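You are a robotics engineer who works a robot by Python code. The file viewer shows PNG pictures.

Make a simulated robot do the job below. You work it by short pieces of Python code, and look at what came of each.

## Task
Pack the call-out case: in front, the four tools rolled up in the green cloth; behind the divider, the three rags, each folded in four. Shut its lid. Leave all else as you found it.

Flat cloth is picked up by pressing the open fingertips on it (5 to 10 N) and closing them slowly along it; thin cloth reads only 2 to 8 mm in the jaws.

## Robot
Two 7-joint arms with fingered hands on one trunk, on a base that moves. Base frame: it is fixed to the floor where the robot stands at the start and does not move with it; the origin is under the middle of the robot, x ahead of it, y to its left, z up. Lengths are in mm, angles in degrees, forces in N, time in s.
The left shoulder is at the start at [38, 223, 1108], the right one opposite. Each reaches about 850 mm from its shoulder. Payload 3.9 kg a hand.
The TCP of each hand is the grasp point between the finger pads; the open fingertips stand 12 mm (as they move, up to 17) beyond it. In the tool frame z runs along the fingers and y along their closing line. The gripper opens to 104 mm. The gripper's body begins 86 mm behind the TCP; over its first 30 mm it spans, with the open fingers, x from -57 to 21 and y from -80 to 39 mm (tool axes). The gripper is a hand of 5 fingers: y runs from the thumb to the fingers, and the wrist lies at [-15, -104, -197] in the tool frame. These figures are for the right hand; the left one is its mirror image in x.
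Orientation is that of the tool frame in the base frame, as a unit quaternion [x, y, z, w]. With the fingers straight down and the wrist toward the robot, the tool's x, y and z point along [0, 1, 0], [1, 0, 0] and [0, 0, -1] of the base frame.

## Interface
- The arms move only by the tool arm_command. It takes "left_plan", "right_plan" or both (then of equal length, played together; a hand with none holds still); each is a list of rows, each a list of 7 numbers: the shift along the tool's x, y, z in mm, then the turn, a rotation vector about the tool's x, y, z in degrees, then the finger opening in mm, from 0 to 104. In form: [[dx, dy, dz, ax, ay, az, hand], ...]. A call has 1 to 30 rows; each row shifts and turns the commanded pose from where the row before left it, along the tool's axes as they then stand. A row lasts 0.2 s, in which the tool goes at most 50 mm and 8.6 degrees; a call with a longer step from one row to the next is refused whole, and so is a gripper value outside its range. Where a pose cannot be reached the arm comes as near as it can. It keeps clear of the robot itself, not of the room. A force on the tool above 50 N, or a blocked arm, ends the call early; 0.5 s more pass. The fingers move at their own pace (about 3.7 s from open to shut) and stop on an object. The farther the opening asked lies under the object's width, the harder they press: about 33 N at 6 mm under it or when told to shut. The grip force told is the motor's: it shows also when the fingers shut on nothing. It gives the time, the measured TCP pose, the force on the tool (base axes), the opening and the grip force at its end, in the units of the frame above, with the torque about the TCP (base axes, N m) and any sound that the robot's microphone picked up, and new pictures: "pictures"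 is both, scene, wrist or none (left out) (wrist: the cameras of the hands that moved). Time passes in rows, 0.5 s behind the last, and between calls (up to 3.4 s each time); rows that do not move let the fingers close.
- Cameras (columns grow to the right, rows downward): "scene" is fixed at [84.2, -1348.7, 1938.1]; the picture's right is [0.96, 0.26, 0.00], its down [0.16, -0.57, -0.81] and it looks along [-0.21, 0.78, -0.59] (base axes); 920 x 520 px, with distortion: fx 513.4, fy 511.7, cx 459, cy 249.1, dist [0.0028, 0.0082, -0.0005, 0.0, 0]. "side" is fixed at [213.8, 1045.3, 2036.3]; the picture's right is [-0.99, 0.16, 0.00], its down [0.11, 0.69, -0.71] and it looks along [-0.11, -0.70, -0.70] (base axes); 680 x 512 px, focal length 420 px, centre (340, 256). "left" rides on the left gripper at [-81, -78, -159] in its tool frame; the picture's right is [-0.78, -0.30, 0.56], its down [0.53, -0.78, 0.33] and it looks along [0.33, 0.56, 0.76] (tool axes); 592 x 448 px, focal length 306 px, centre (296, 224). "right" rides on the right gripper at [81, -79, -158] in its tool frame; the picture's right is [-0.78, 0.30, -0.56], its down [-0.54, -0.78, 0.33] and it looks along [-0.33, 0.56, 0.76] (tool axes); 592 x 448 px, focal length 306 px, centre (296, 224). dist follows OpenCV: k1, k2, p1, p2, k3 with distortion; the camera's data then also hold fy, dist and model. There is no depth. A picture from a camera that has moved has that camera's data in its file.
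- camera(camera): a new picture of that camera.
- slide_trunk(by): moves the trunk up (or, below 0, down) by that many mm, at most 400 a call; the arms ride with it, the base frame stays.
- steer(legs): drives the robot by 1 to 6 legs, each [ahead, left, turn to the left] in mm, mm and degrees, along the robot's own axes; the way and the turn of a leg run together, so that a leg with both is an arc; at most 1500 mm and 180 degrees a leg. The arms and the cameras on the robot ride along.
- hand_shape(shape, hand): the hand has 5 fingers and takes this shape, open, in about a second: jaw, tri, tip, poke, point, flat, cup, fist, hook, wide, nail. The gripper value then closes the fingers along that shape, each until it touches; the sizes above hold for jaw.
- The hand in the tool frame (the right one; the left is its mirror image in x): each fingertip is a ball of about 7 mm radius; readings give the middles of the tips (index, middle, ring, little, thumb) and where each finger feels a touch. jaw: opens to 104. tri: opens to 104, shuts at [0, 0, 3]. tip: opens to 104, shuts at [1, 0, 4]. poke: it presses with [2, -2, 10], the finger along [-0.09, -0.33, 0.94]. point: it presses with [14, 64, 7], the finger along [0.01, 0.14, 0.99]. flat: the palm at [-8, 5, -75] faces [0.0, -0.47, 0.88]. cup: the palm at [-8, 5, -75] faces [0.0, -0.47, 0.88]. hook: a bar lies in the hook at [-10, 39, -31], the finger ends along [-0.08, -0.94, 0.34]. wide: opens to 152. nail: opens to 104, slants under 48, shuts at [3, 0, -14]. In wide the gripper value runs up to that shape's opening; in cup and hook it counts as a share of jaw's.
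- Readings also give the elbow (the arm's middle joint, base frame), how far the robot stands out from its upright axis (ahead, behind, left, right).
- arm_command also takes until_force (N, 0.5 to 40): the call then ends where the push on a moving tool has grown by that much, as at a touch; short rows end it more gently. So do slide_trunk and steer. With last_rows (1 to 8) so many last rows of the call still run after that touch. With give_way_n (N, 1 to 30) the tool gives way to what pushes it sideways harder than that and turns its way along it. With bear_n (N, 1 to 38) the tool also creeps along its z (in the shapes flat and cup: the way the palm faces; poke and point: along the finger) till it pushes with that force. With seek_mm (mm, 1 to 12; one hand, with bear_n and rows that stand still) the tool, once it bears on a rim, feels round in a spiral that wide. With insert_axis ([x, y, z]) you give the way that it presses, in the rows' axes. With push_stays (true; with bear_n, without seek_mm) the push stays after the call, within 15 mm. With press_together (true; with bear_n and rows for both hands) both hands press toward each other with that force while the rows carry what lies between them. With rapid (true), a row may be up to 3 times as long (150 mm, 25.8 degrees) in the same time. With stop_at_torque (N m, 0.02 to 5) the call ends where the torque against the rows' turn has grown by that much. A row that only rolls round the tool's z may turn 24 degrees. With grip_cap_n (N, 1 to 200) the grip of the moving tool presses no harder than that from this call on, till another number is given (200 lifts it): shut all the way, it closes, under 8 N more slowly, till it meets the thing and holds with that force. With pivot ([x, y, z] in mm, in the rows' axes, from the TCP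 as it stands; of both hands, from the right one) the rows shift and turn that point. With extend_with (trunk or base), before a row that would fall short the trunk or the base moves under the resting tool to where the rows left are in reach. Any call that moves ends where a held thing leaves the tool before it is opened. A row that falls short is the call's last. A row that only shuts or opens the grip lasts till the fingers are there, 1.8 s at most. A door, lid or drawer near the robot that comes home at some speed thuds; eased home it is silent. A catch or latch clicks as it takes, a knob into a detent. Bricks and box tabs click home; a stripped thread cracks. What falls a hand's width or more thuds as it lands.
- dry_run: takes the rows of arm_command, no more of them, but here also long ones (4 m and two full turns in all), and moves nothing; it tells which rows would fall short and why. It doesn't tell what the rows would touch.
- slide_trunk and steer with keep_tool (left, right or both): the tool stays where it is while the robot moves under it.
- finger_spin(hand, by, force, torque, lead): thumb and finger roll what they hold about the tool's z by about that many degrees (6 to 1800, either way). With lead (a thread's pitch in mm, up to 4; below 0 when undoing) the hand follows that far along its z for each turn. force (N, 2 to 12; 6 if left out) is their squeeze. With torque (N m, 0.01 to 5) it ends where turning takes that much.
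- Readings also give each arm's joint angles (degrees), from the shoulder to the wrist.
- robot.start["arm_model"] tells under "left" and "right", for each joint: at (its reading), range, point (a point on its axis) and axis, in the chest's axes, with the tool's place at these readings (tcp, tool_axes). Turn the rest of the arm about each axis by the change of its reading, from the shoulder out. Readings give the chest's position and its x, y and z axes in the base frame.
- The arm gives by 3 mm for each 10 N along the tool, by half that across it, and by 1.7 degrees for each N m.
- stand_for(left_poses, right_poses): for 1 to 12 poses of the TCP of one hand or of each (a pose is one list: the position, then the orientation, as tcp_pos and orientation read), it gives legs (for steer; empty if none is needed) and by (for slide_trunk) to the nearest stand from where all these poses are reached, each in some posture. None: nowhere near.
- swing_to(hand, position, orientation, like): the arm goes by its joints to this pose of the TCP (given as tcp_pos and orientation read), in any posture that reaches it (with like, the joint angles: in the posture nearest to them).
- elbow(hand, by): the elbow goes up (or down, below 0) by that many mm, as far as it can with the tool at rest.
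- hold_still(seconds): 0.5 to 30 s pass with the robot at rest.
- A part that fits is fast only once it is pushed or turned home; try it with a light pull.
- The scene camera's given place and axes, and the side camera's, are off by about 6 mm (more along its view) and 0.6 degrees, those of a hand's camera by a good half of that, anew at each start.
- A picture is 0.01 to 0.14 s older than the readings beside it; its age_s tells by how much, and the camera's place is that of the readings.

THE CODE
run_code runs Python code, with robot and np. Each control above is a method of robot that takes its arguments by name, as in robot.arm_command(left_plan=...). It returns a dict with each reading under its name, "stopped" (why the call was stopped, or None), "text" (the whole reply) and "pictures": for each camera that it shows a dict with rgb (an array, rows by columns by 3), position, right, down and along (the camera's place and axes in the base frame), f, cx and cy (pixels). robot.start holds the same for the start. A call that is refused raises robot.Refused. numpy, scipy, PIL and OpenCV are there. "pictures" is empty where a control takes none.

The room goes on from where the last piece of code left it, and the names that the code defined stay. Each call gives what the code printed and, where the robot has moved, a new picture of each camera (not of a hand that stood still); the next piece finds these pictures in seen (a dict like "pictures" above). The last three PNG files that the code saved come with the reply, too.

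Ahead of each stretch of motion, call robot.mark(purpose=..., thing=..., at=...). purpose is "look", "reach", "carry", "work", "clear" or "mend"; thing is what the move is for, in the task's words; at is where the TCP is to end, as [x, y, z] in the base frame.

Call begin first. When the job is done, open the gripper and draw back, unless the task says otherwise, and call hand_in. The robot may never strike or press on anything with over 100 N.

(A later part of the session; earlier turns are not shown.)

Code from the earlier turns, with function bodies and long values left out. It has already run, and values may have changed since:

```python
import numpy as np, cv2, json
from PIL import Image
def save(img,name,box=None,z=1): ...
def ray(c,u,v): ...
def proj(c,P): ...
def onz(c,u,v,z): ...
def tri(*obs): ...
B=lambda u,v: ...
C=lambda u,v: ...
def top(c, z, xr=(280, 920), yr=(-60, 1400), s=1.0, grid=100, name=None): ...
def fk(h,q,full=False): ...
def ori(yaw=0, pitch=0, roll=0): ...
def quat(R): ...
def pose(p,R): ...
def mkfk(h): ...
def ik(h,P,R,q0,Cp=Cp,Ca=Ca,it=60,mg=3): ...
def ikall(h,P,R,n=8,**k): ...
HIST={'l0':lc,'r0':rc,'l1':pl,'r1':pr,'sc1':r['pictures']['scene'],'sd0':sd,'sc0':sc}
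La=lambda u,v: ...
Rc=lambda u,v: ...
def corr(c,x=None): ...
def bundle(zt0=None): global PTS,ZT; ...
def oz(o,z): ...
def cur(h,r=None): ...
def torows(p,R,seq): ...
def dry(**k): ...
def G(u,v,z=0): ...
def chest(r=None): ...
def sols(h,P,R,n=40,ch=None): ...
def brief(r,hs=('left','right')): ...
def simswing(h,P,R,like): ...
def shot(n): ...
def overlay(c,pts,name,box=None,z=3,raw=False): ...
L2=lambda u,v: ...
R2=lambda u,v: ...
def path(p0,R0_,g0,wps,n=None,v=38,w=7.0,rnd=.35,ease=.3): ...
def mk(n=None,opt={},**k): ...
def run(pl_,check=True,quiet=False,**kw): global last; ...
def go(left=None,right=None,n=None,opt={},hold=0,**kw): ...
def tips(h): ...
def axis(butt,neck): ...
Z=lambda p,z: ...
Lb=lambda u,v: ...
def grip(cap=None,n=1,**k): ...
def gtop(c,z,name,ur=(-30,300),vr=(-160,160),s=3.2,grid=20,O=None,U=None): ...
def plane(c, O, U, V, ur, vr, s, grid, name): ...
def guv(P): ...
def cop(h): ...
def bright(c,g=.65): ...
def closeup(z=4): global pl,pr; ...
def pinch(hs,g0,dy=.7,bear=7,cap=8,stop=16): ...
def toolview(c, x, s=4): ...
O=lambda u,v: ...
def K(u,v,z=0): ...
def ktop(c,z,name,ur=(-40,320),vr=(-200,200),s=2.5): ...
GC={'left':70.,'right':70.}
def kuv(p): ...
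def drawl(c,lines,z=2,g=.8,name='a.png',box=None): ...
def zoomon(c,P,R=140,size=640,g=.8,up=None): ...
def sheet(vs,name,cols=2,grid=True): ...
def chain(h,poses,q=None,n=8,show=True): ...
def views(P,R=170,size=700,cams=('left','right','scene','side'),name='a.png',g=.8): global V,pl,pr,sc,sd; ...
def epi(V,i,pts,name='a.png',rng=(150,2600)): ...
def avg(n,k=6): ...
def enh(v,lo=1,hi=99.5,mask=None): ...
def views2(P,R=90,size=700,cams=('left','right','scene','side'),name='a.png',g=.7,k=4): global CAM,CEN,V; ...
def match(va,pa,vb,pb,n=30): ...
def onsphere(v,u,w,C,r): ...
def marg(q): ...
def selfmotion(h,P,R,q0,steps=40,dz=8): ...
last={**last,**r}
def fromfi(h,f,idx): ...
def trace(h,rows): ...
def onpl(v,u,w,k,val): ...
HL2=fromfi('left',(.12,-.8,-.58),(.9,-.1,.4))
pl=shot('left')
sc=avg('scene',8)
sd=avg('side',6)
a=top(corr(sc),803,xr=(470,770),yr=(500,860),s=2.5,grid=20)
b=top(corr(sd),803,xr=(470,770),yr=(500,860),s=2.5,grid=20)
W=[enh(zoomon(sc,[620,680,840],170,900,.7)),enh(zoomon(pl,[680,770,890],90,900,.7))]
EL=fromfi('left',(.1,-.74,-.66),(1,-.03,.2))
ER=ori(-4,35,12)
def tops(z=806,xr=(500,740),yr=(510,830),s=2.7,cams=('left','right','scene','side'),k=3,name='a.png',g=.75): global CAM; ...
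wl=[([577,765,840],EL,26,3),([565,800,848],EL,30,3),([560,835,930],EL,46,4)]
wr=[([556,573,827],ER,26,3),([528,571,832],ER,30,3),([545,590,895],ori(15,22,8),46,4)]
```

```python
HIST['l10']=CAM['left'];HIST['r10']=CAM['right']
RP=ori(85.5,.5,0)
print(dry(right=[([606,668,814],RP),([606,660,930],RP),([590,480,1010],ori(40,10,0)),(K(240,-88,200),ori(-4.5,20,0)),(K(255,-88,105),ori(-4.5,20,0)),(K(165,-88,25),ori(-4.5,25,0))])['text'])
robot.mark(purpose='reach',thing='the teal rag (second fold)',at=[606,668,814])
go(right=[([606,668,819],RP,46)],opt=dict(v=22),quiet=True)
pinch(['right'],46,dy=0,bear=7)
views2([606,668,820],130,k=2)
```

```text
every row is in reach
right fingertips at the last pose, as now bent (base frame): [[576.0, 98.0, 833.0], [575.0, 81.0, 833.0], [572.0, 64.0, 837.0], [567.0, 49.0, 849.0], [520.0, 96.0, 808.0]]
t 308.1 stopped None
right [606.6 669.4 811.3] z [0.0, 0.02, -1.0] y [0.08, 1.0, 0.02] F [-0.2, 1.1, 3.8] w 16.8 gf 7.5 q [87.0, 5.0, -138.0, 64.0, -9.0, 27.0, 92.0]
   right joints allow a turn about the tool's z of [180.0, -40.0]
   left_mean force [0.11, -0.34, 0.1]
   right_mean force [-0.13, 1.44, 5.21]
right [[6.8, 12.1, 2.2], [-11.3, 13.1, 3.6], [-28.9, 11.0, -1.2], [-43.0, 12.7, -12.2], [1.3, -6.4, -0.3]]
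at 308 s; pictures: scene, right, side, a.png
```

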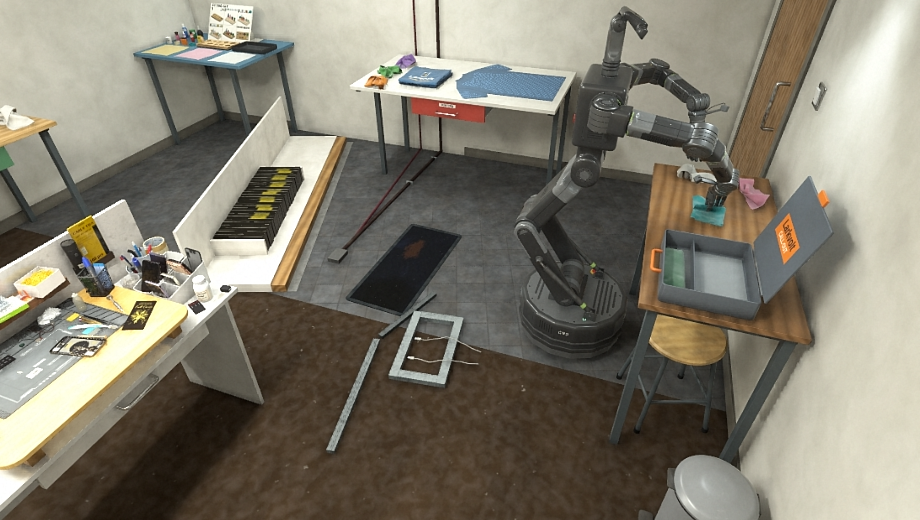

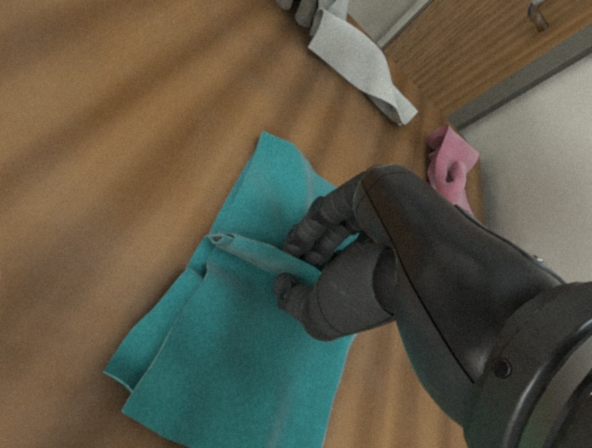

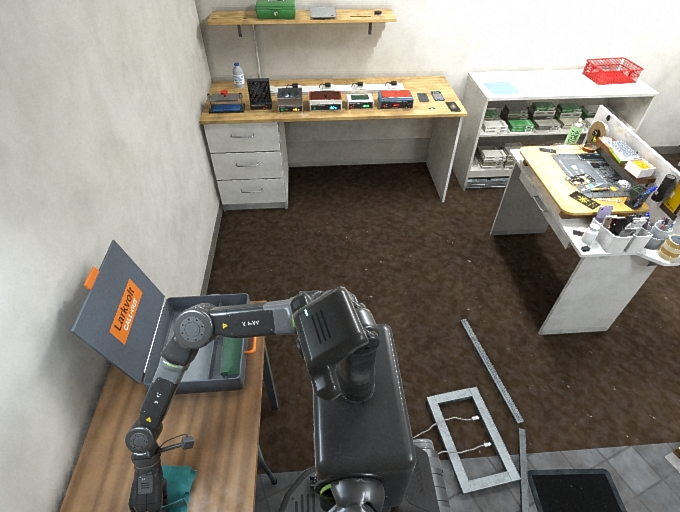

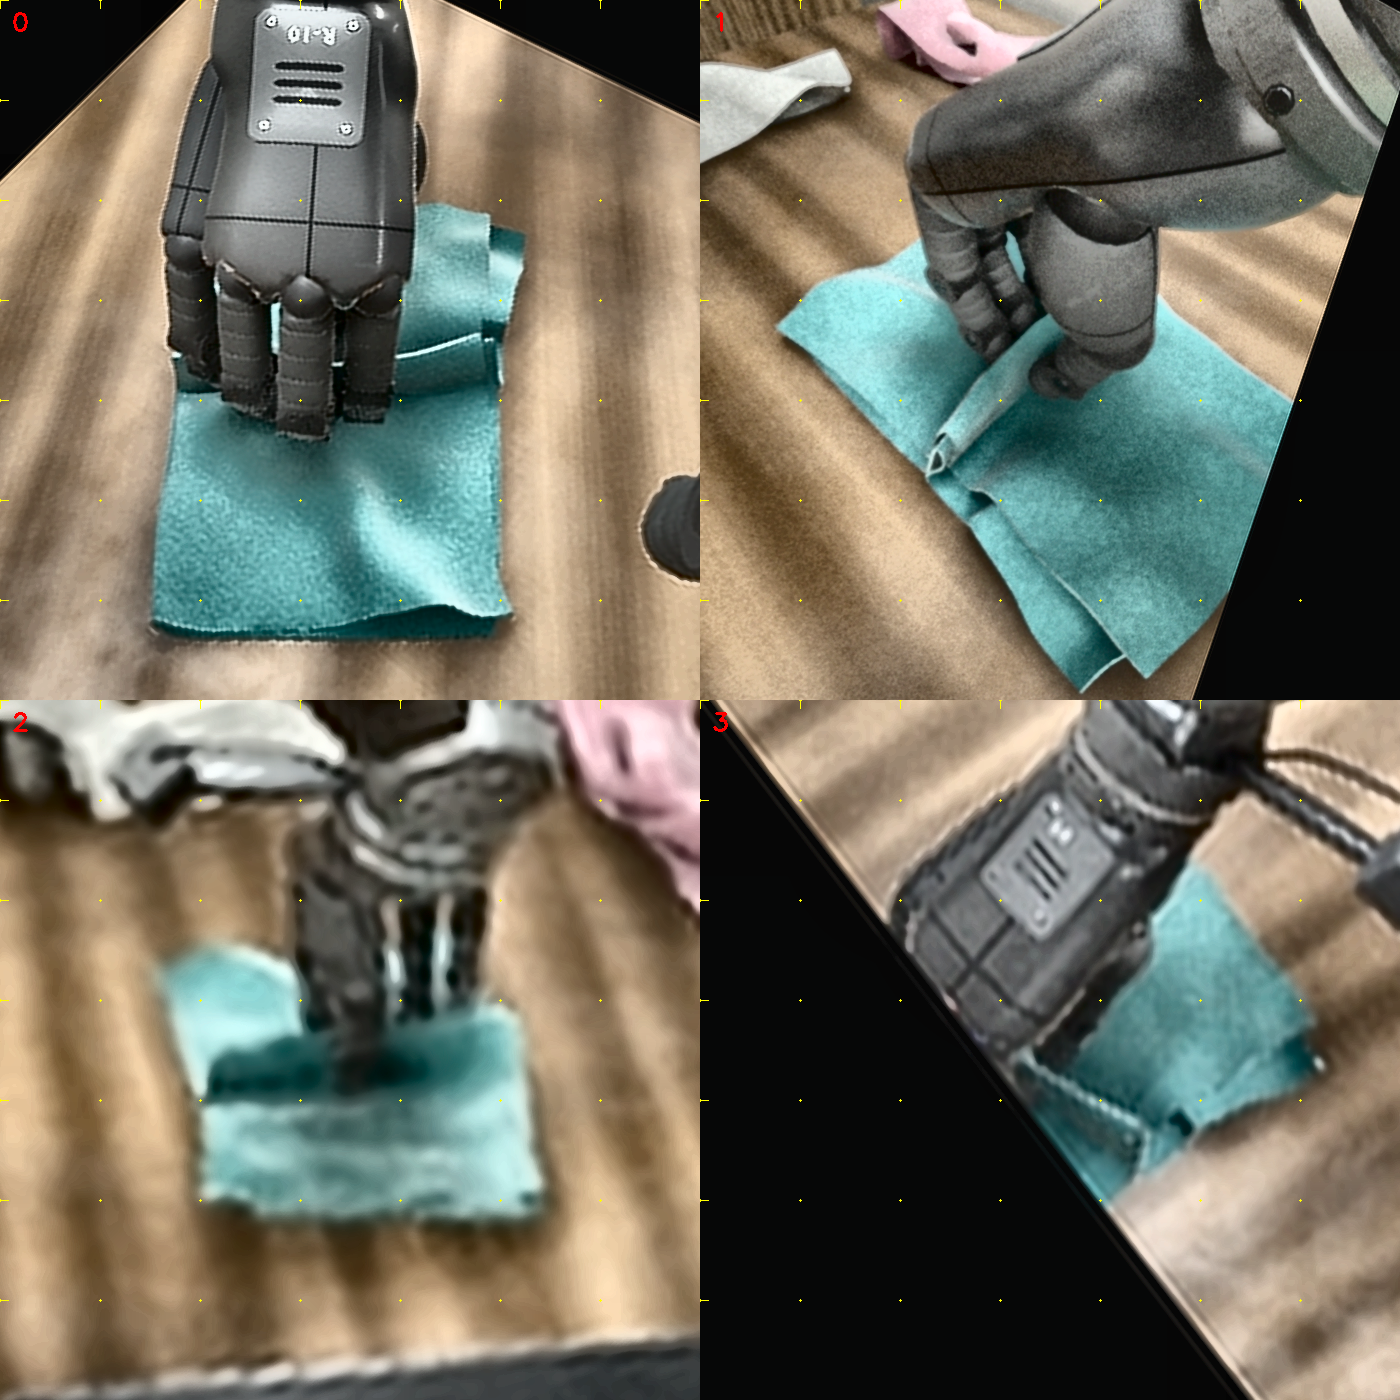

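```python
robot.mark(purpose='carry',thing='the teal rag folded in four',at=K(165,-88,25).round().tolist())
go(right=[([606,668,900],RP,0),([600,630,965],ori(70,3,0),0)],opt=dict(v=22),grip_cap_n=8)
views2([600,630,920],110,k=2)
```

```text
t 311.0 stopped None
right [598.9 629.1 963.6] z [0.01, 0.05, -1.0] y [0.35, 0.94, 0.05] F [0.0, -0.1, -0.2] w 6.0 gf 7.4 q [111.0, 19.0, -137.0, 93.0, -26.0, 16.0, 127.0]
   right joints allow a turn about the tool's z of [10.0, -340.0]
at 311 s; pictures: scene, right, side, a.png
```

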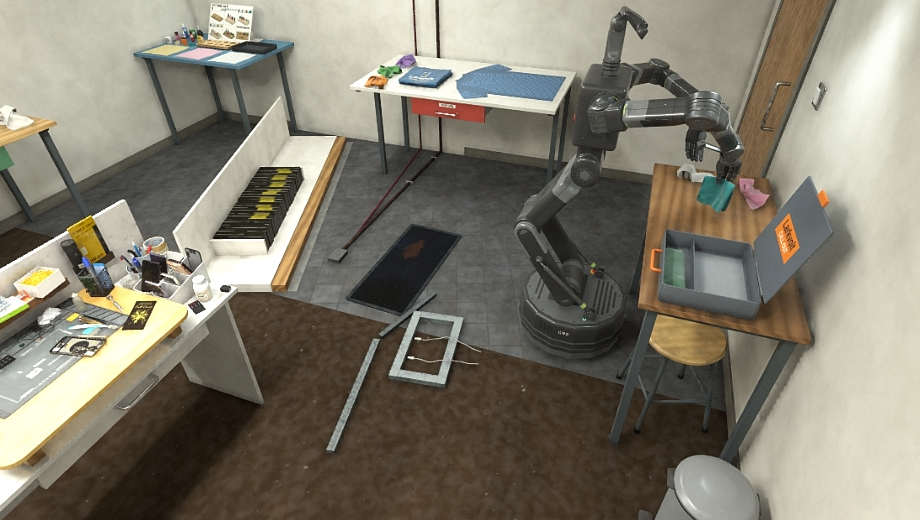

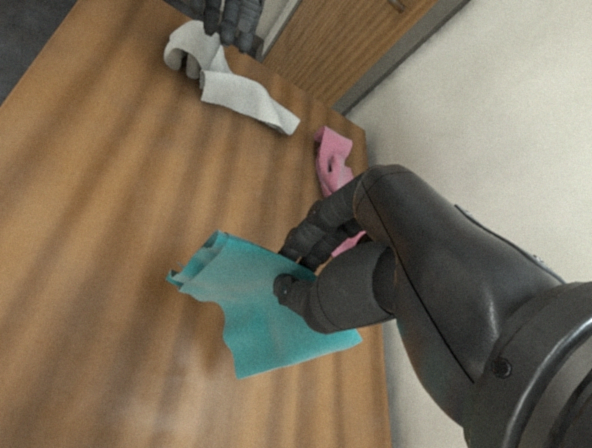

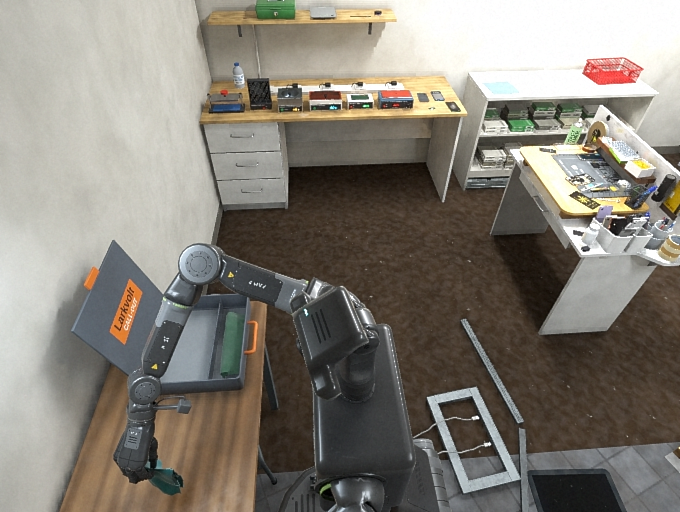

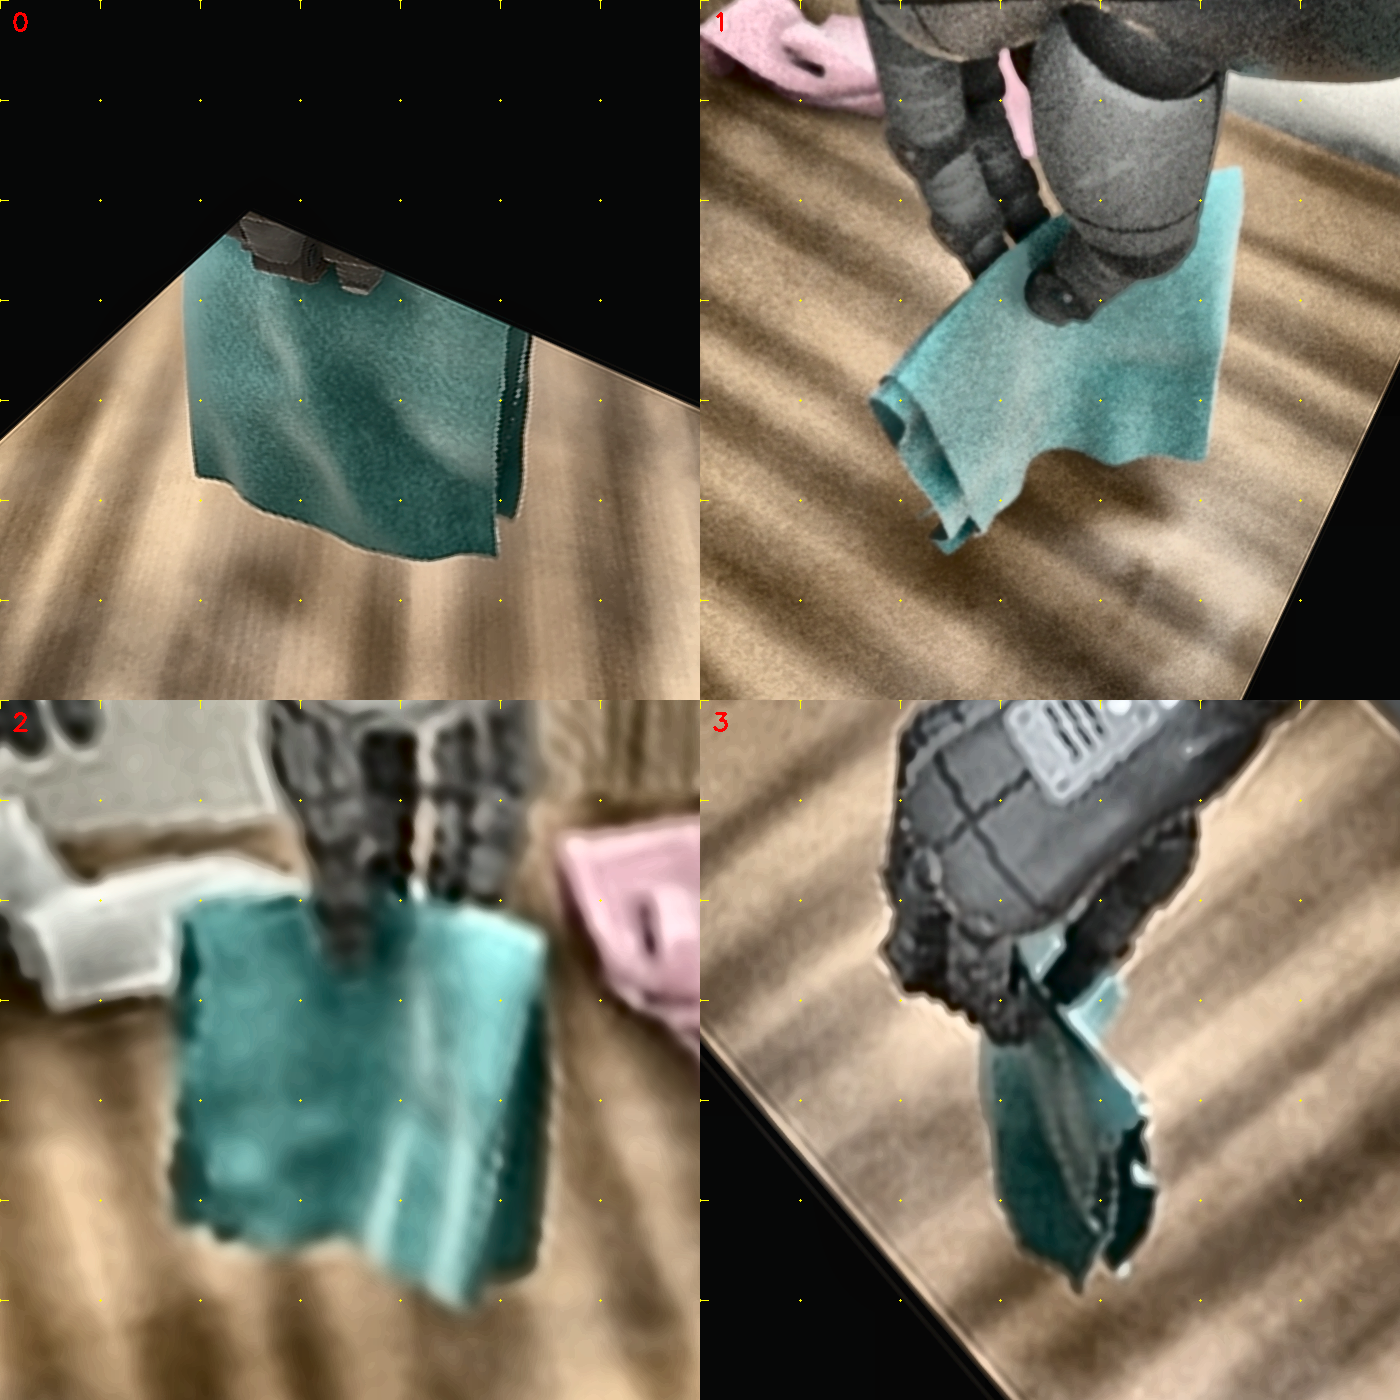

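```python
RC=ori(-4.5,28,0)
wr=[([595,480,1010],ori(35,10,0),0),([600,250,1010],ori(0,22,0),0),(K(225,-84,140),RC,0)]
go(right=wr,opt=dict(v=36),hold=1)
print(kuv(cur('right')[0]),last['right_elbow'])
views2(K(225,-84,90),130,k=2,cams=('right','scene','side','left'))
```

```text
t 319.9 stopped None
right [609.3  93.7 940.7] z [0.47, -0.04, -0.88] y [0.88, -0.07, 0.47] F [-0.3, 0.3, -0.6] w 5.6 gf 8.7 q [17.0, 28.0, 33.0, 82.0, -127.0, 57.0, 140.0]
   right joints allow a turn about the tool's z of [30.0, -110.0]
[226.6 -83.8 140.7] [204.0, 284.0, 978.0]
at 320 s; pictures: scene, right, side, a.png
```

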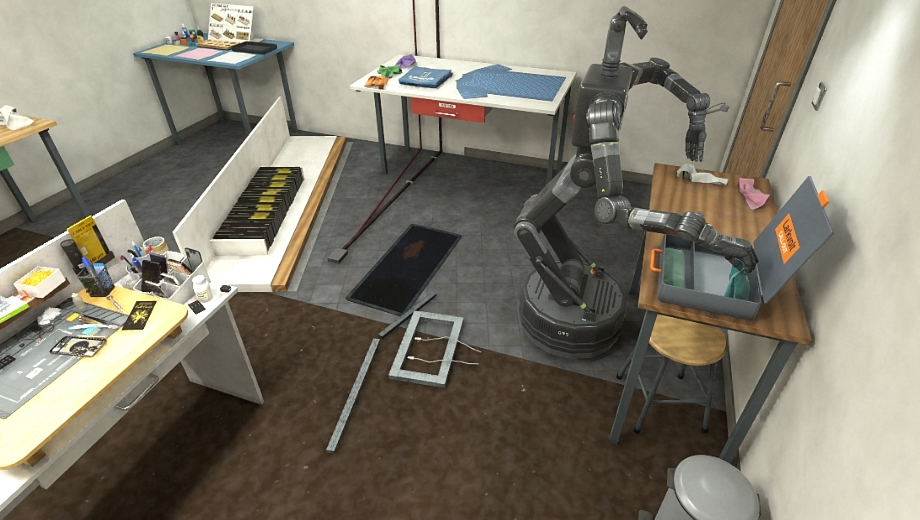

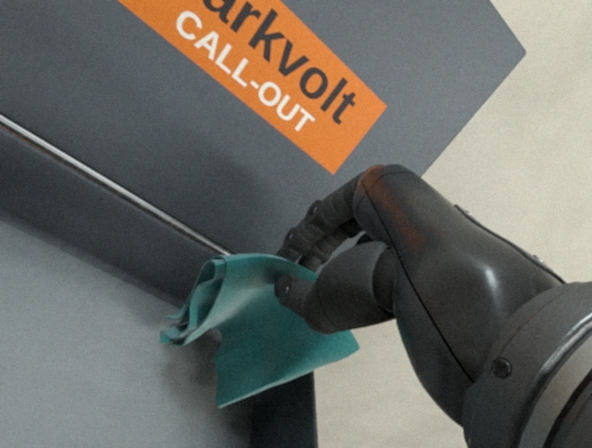

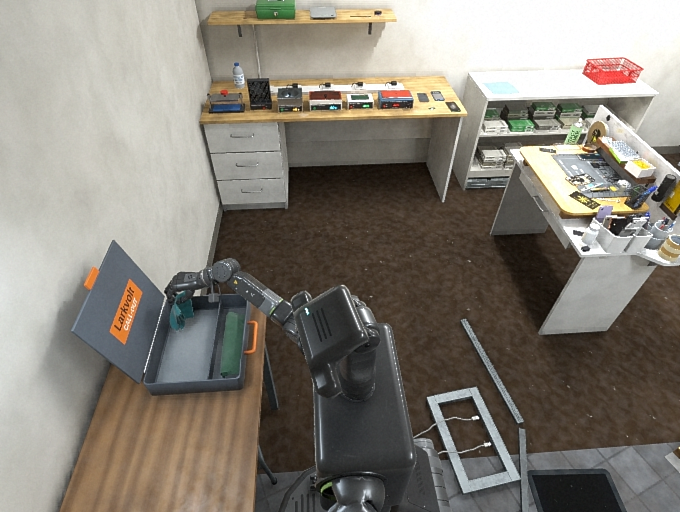

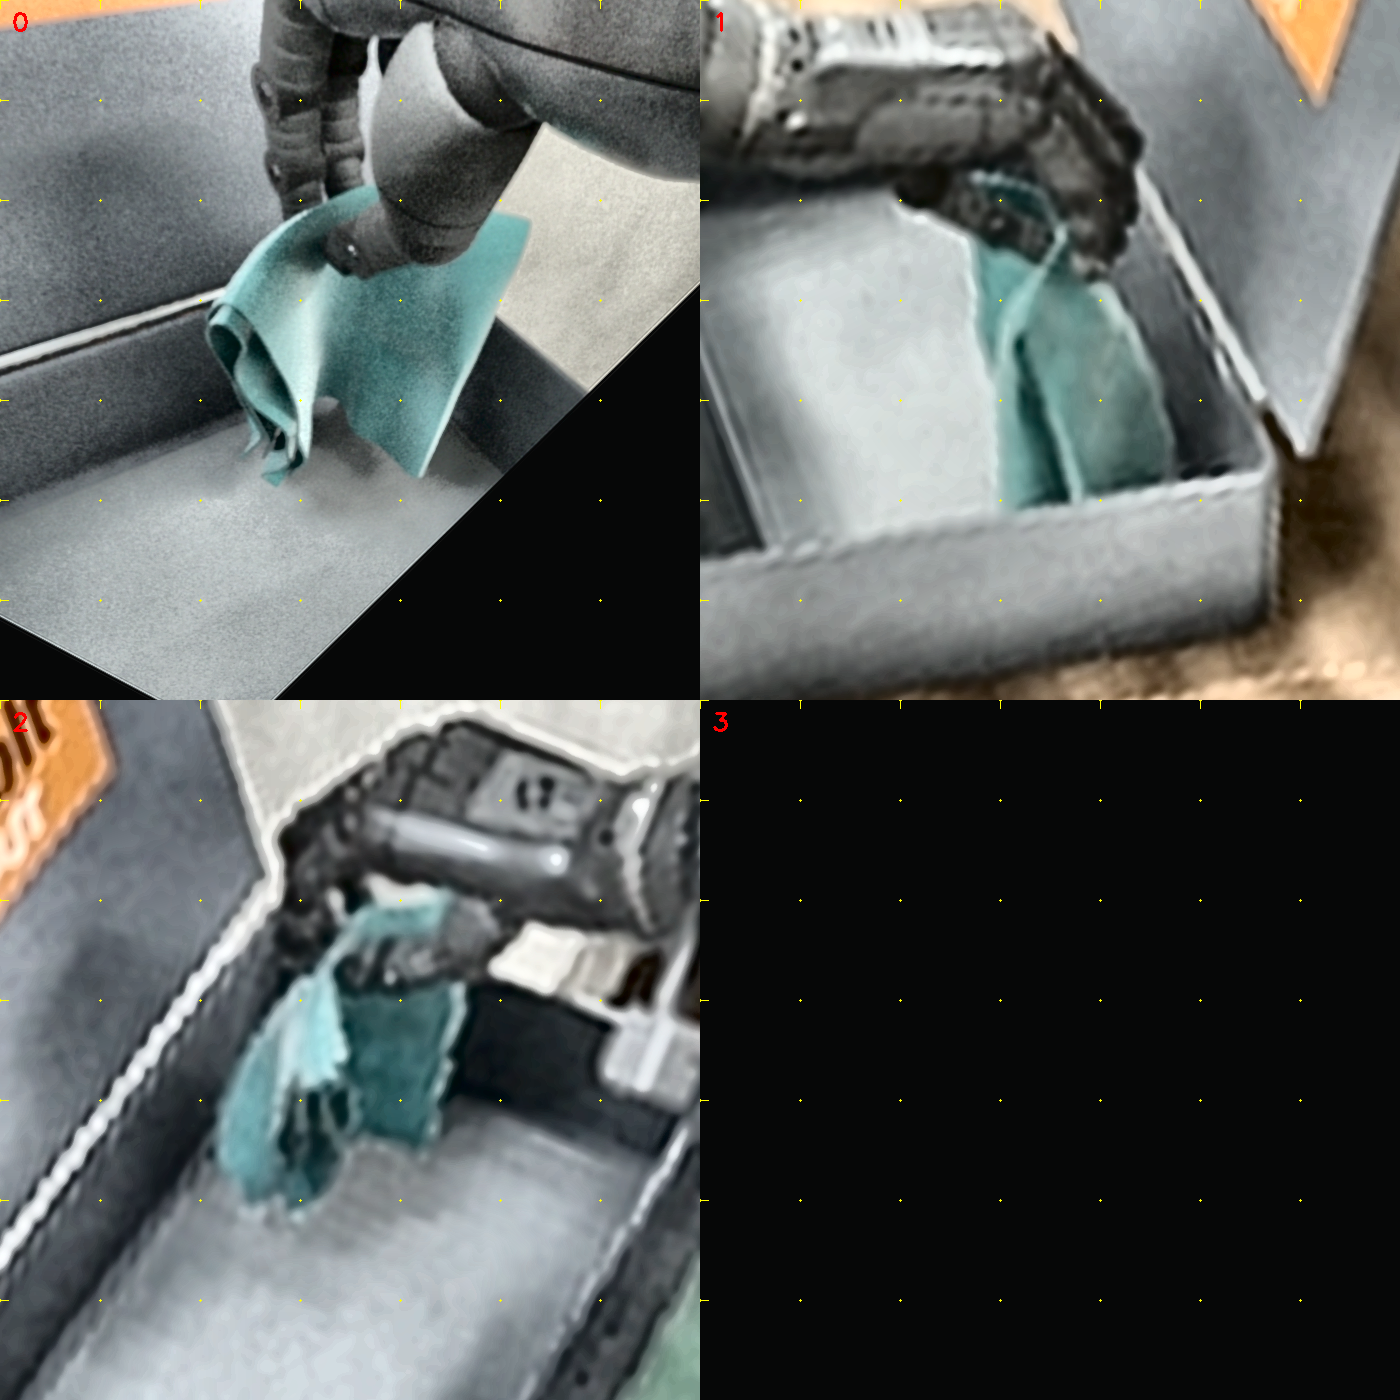

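```python
print(cur('right'))
print(last.keys())
```

```text
(array([609.3,  93.7, 940.7]), array([[ 0.1,  0.9,  0.5],
       [ 1. , -0.1, -0. ],
       [-0. ,  0.5, -0.9]]))
dict_keys(['stopped', 'text', 'clock', 'left_tcp_pos', 'left_orientation', 'left_wrist_force', 'left_moment', 'left_gripper_width', 'left_grip_force', 'left_shape', 'left_fingertips', 'left_joint angles', 'left_elbow', 'right_tcp_pos', 'right_orientation', 'right_wrist_force', 'right_moment', 'right_gripper_width', 'right_grip_force', 'right_shape', 'right_fingertips', 'right_joint angles', 'right_elbow', 'trunk travel left (down, up)', 'robot x, y, heading', 'stands out', 'chest position', 'chest axes', 'pictures', "right joints allow a turn about the tool's z of"])
at 320 s; pictures: none, as the robot has not moved
```

```python
for pitch in (28,20,12):
    print('pitch',pitch)
    chain('right',[(K(240,-84,100),ori(-4.5,28,0)),(K(200,-86,55),ori(-4.5,pitch,0)),(K(165,-86,26),ori(-4.5,pitch,0))])
views2(K(220,-84,80),R=150,size=640,cams=('right','scene','side','left'))
```

```text
pitch 28
right [623.  92. 900.] q [18.0, 26.0, 31.0, 74.0, -125.0, 52.0, 133.0] err 0.1 elbow [213. 290. 975.] wrist [ 437.   92. 1025.]
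right [583.  94. 855.] q [11.0, 24.0, 35.0, 75.0, -119.0, 50.0, 126.0] err 0.1 elbow [180. 303. 959.] wrist [397.  93. 980.]
right [548.  96. 826.] q [5.0, 22.0, 38.0, 76.0, -115.0, 49.0, 120.0] err 0.1 elbow [152. 314. 949.] wrist [362.  96. 951.]
pitch 20
right [623.  92. 900.] q [18.0, 26.0, 31.0, 74.0, -125.0, 52.0, 133.0] err 0.1 elbow [213. 290. 975.] wrist [ 437.   92. 1025.]
right [583.  94. 855.] q [13.0, 27.0, 32.0, 75.0, -128.0, 55.0, 136.0] err 0.0 elbow [189. 289. 969.] wrist [ 416.   92. 1005.]
right [548.  96. 826.] q [7.0, 25.0, 35.0, 77.0, -125.0, 54.0, 132.0] err 0.1 elbow [160. 300. 957.] wrist [382.  94. 976.]
pitch 12
right [623.  92. 900.] q [18.0, 26.0, 31.0, 74.0, -125.0, 52.0, 133.0] err 0.1 elbow [213. 290. 975.] wrist [ 437.   92. 1025.]
right [583.  94. 855.] q [17.0, 30.0, 27.0, 73.0, -135.0, 61.0, 143.0] err 0.2 elbow [204. 276. 981.] wrist [ 439.   90. 1026.]
right [548.  96. 826.] q [10.0, 28.0, 31.0, 76.0, -132.0, 59.0, 140.0] err 0.1 elbow [172. 286. 967.] wrist [404.  93. 997.]
at 320 s; pictures: a.png
```

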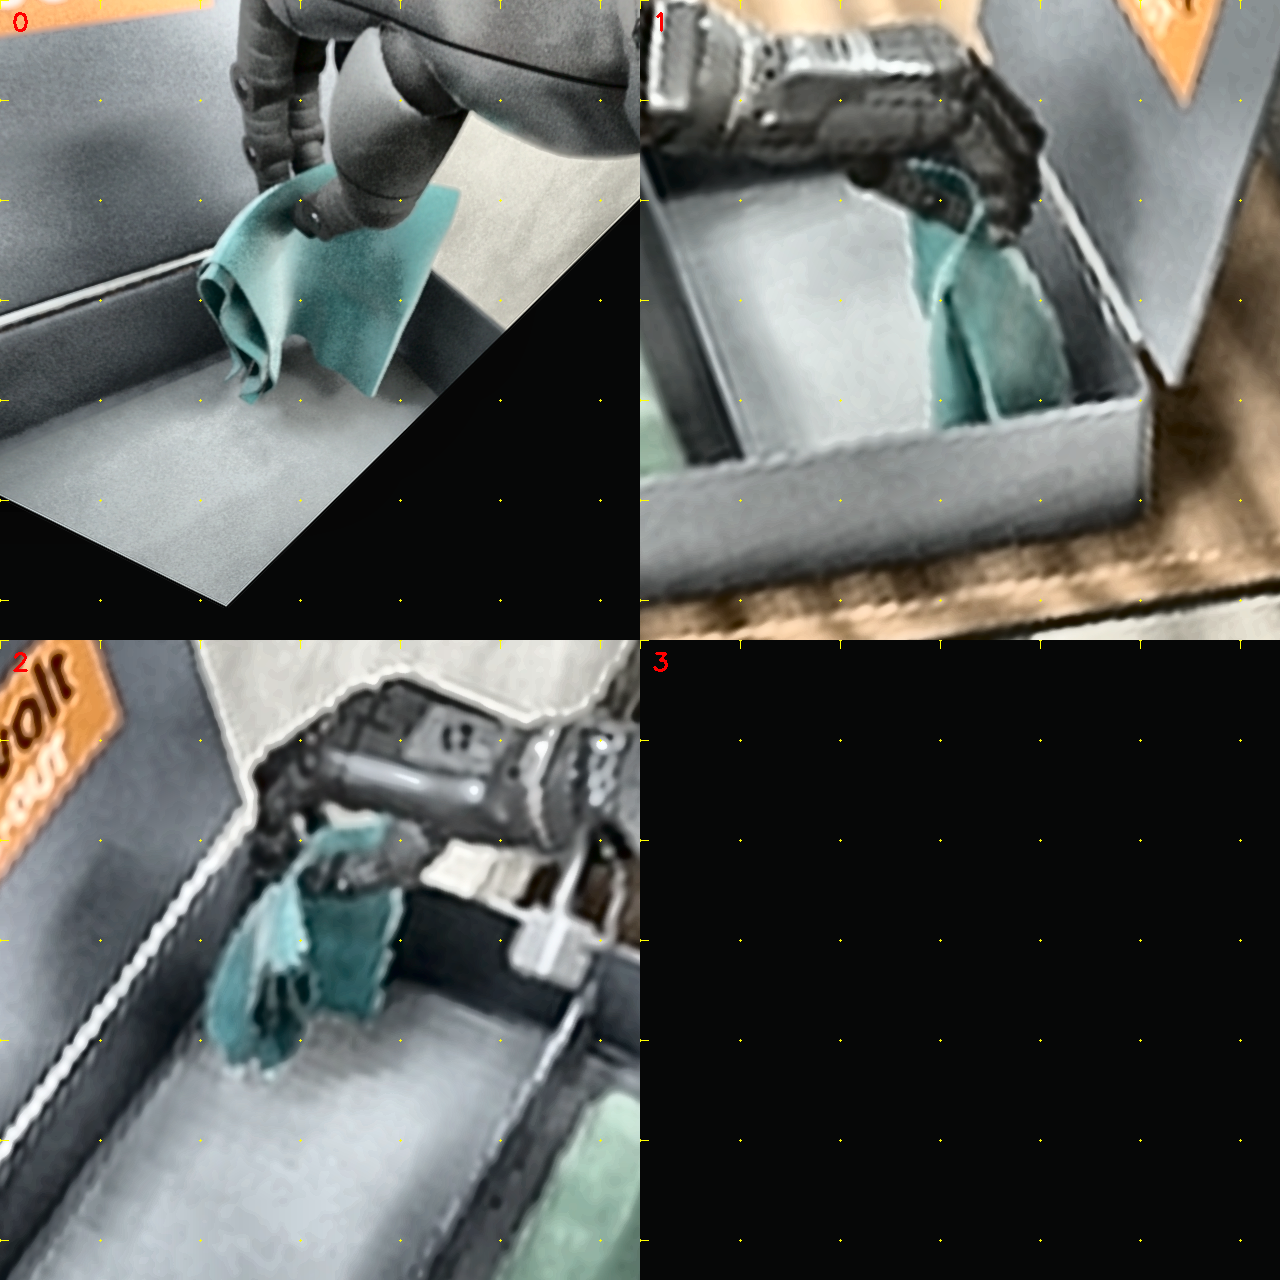

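```python
robot.mark(purpose='carry',thing='teal rag folded in four',at=K(166,-86,28).tolist())
r=go(right=[(K(242,-84,104),ori(-4.5,30,0),0),(K(214,-85,82),ori(-4.5,28,0),0),(K(187,-86,57),ori(-4.5,22,0),0),(K(166,-86,28),ori(-4.5,17,0),0)],opt=dict(v=14,w=4))
print(r['stopped'])
views2(K(200,-84,25),R=130,size=640,cams=('right','scene','side'))
```

```text
t 323.1 stopped None
right [548.4  96.6 828.4] z [0.29, -0.03, -0.96] y [0.95, -0.07, 0.3] F [0.1, 0.0, 0.1] w 5.6 gf 8.3 q [8.0, 26.0, 33.0, 77.0, -127.0, 56.0, 135.0]
   right joints allow a turn about the tool's z of [30.0, -80.0]
None
at 323 s; pictures: scene, right, side, a.png
```

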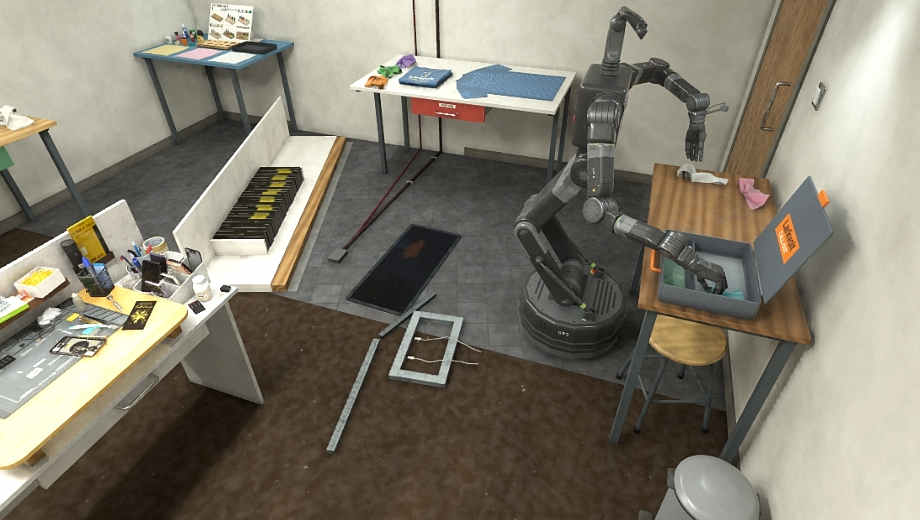

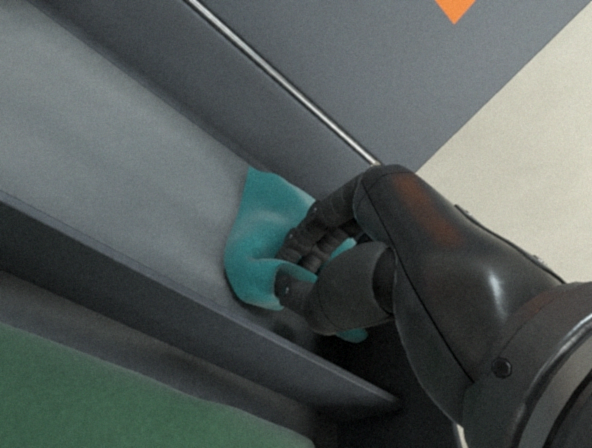

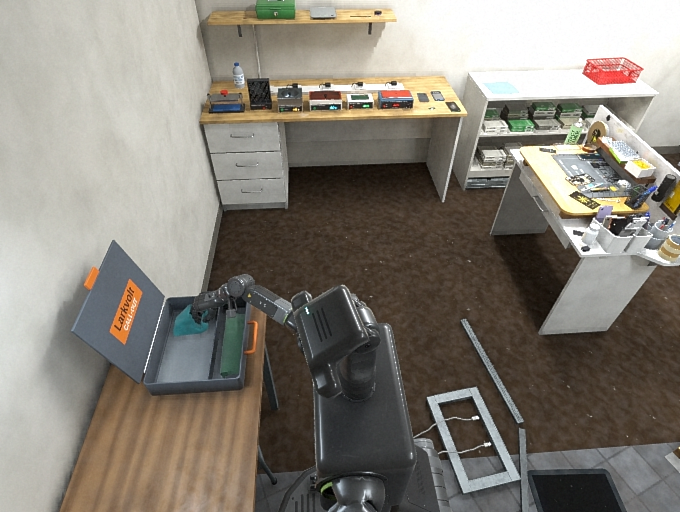

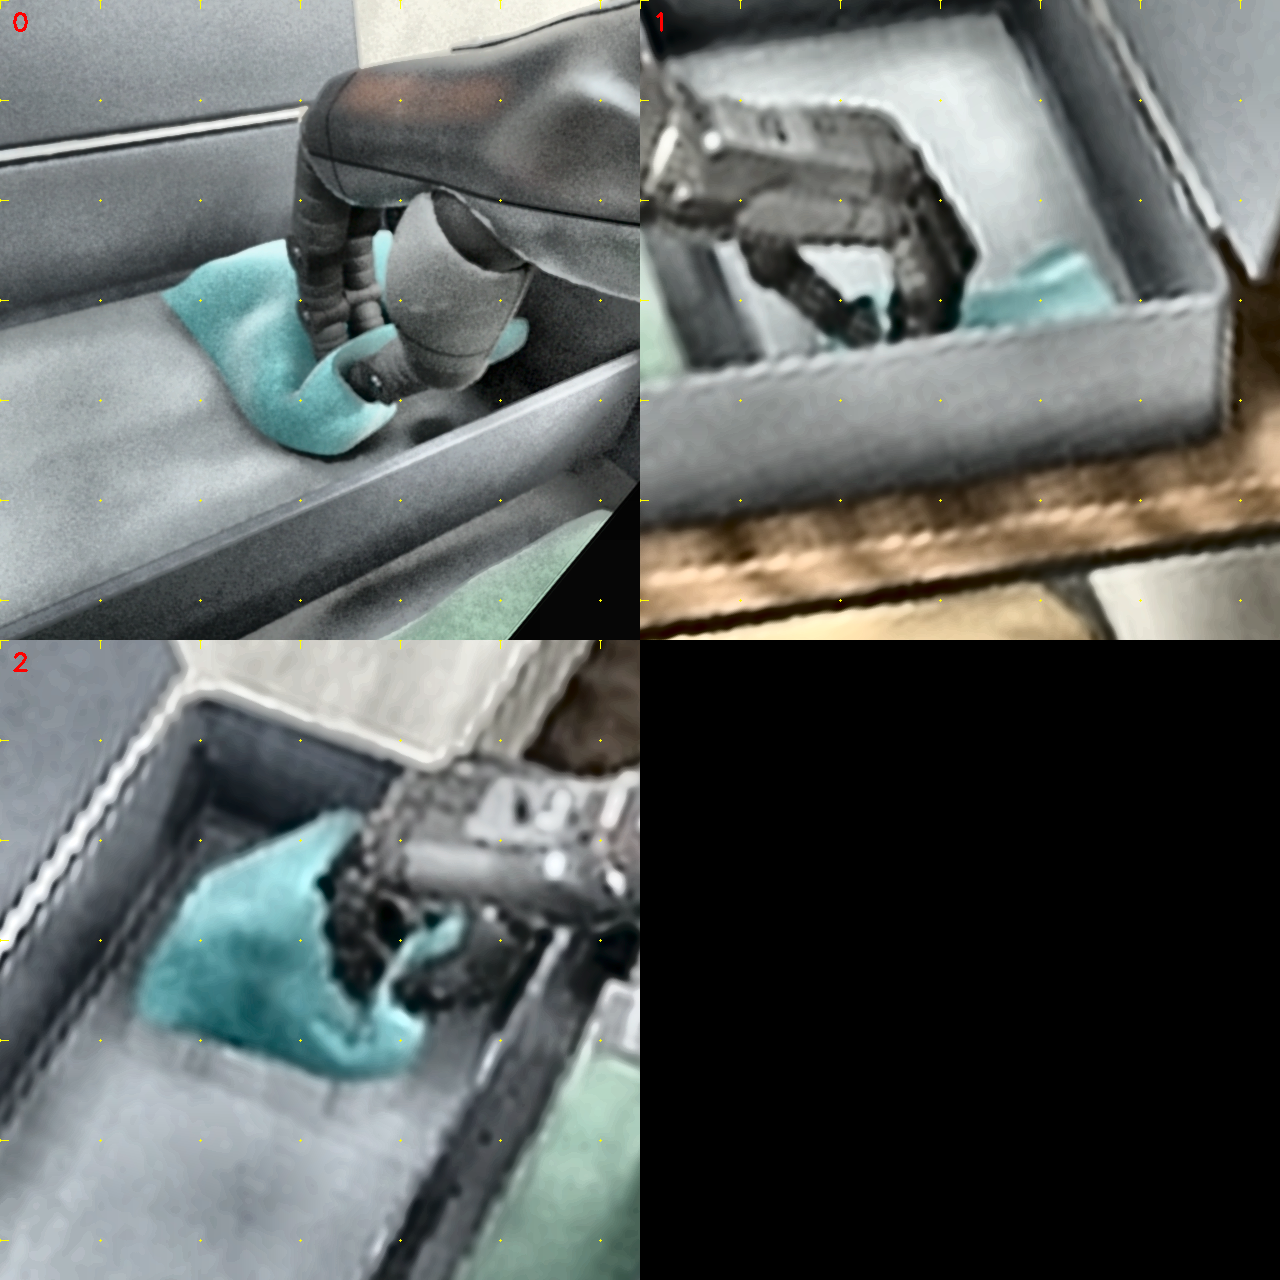

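```python
ims=[]
for c in ('side','right'):
    ktop(corr(bright(CAM[c],.7)),812,'t_'+c+'.png',ur=(90,310),vr=(-180,20),s=3.2)
    ims.append(np.array(Image.open('t_'+c+'.png')))
Image.fromarray(np.hstack(ims)).save('a.png')
import os
for c in ('side','right'): os.remove('t_'+c+'.png')
```

```text
at 323 s; pictures: a.png
```

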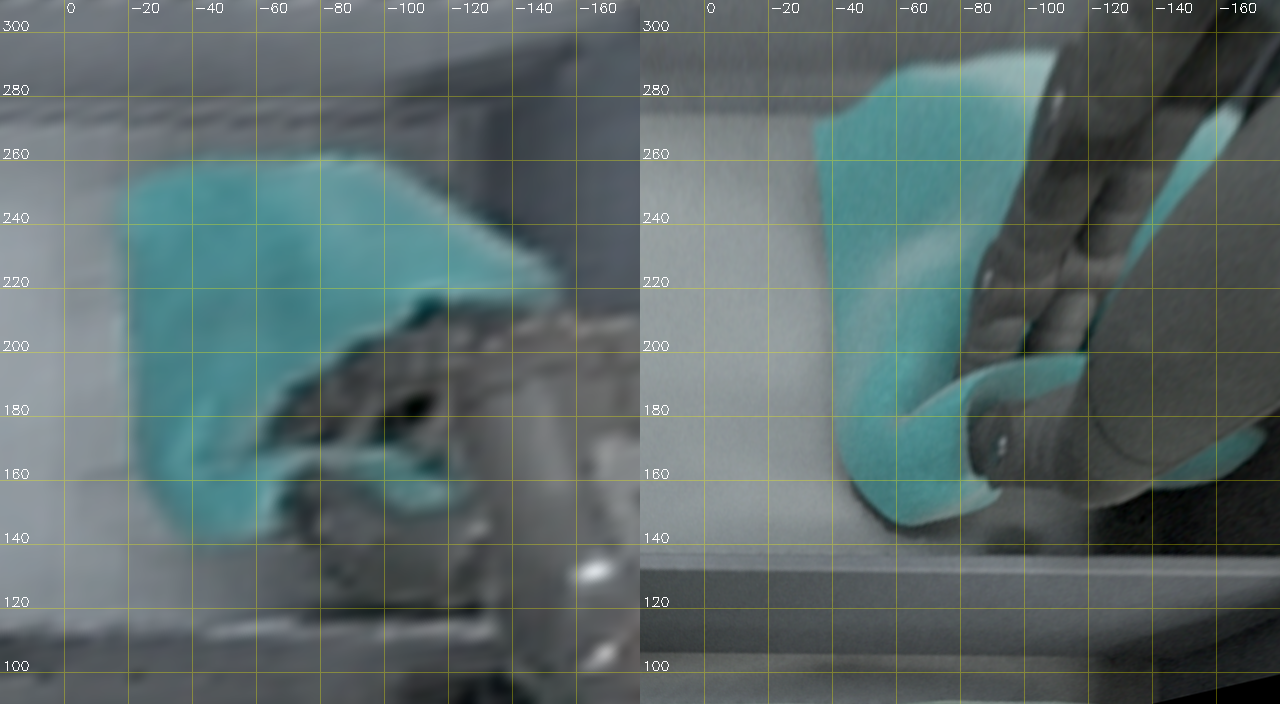

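```python
robot.mark(purpose='carry',thing='teal rag folded in four',at=K(157,-68,25).tolist())
r=go(right=[(K(157,-68,25),ori(-12,9,0),0)],opt=dict(v=8,w=3),until_force=6)
print(r['stopped'])
def ktops(z=812,ur=(90,310),vr=(-180,20),s=3.2,cams=('side','right'),k=4,name='a.png',g=.7):
    global CAM
    CAM={c:avg(c,k) for c in cams};ims=[]
    for c in cams:
        ktop(corr(bright(CAM[c],g)),z,'/tmp/t_.png',ur=ur,vr=vr,s=s);ims.append(np.array(Image.open('/tmp/t_.png')))
    os.remove('/tmp/t_.png')
    Image.fromarray(np.hstack(ims)).save(name)
ktops()
```

```text
t 324.3 stopped None
right [541.3 113.9 825.6] z [0.16, -0.03, -0.99] y [0.96, -0.21, 0.16] F [-0.1, -0.3, 0.0] w 5.6 gf 8.3 q [8.0, 24.0, 31.0, 84.0, -144.0, 61.0, 153.0]
   right joints allow a turn about the tool's z of [20.0, -90.0]
None
at 324 s; pictures: scene, right, side, a.png
```

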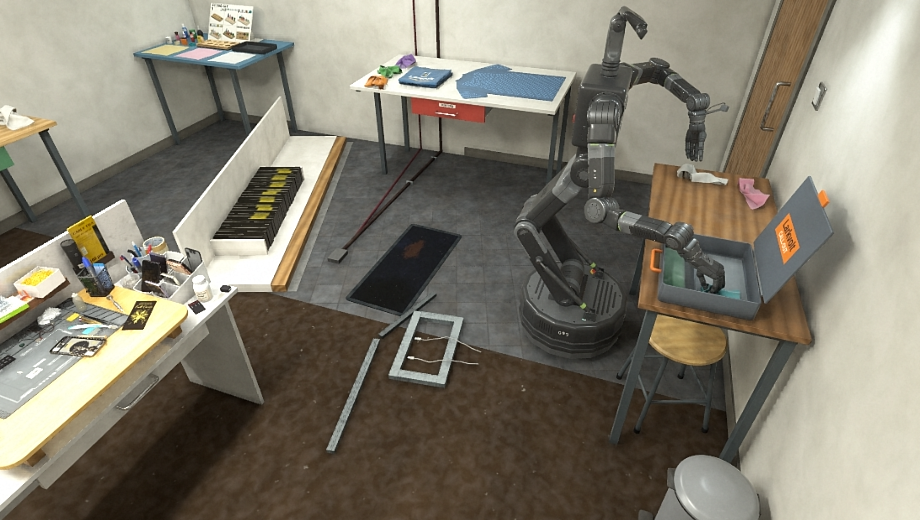

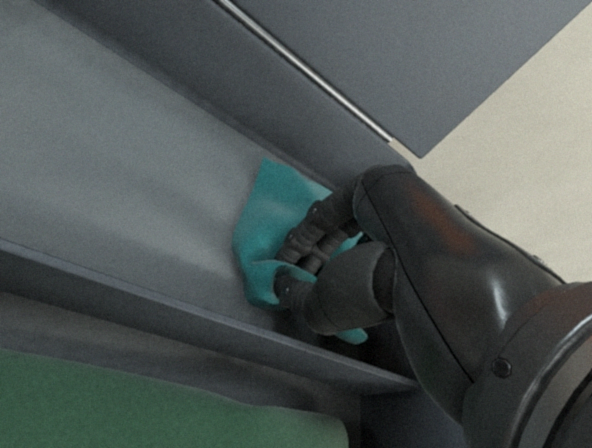

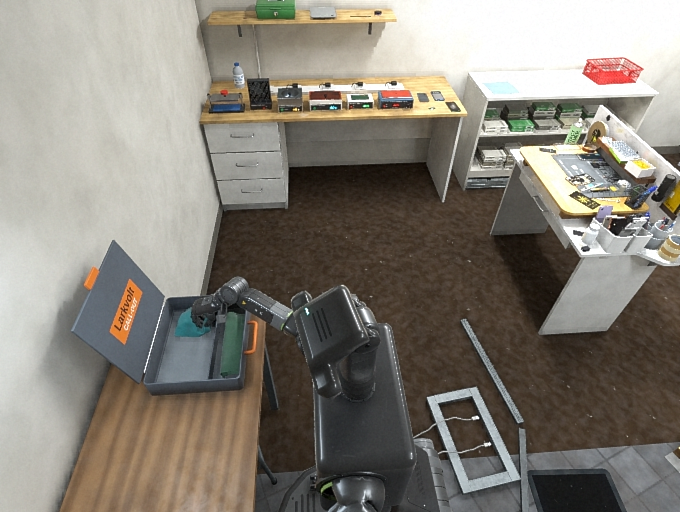

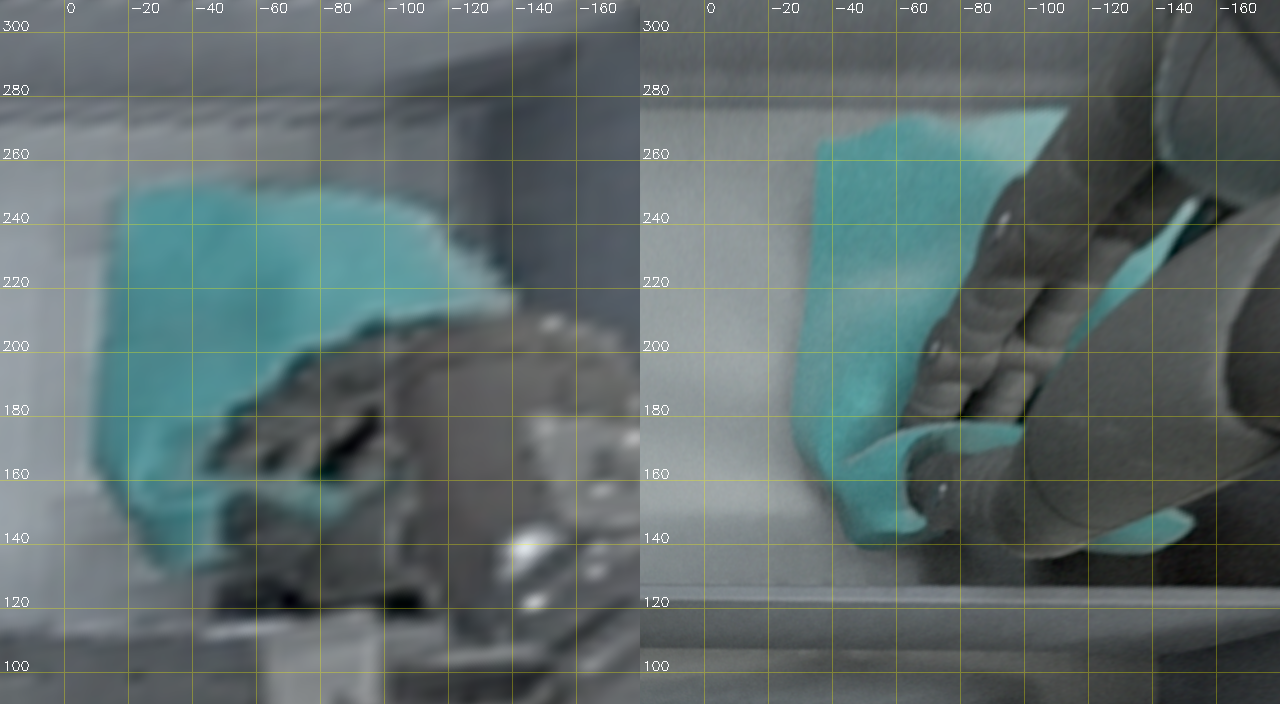

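```python
robot.mark(purpose='clear',thing='teal rag folded in four',at=K(125,-50,165).tolist())
R_=ori(-12,9,0)
r=go(right=[(K(160,-68,29),R_,24)],n=4,hold=2,quiet=True)
r=go(right=[(K(152,-68,55),R_,26),(K(134,-66,92),ori(-10,11,0),30),(K(125,-50,165),ori(-4.5,12,0),46)],opt=dict(v=18,w=4))
print(r['stopped'])
ktops(vr=(-180,20))
```

```text
t 327.9 stopped None
right [511.  135.9 965.4] z [0.2, -0.02, -0.98] y [0.98, -0.07, 0.2] F [0.0, 0.0, -0.2] w 45.6 gf 0.0 q [6.0, 32.0, 36.0, 104.0, -134.0, 81.0, 158.0]
   right joints allow a turn about the tool's z of [20.0, -350.0]
None
at 328 s; pictures: scene, right, side, a.png
```

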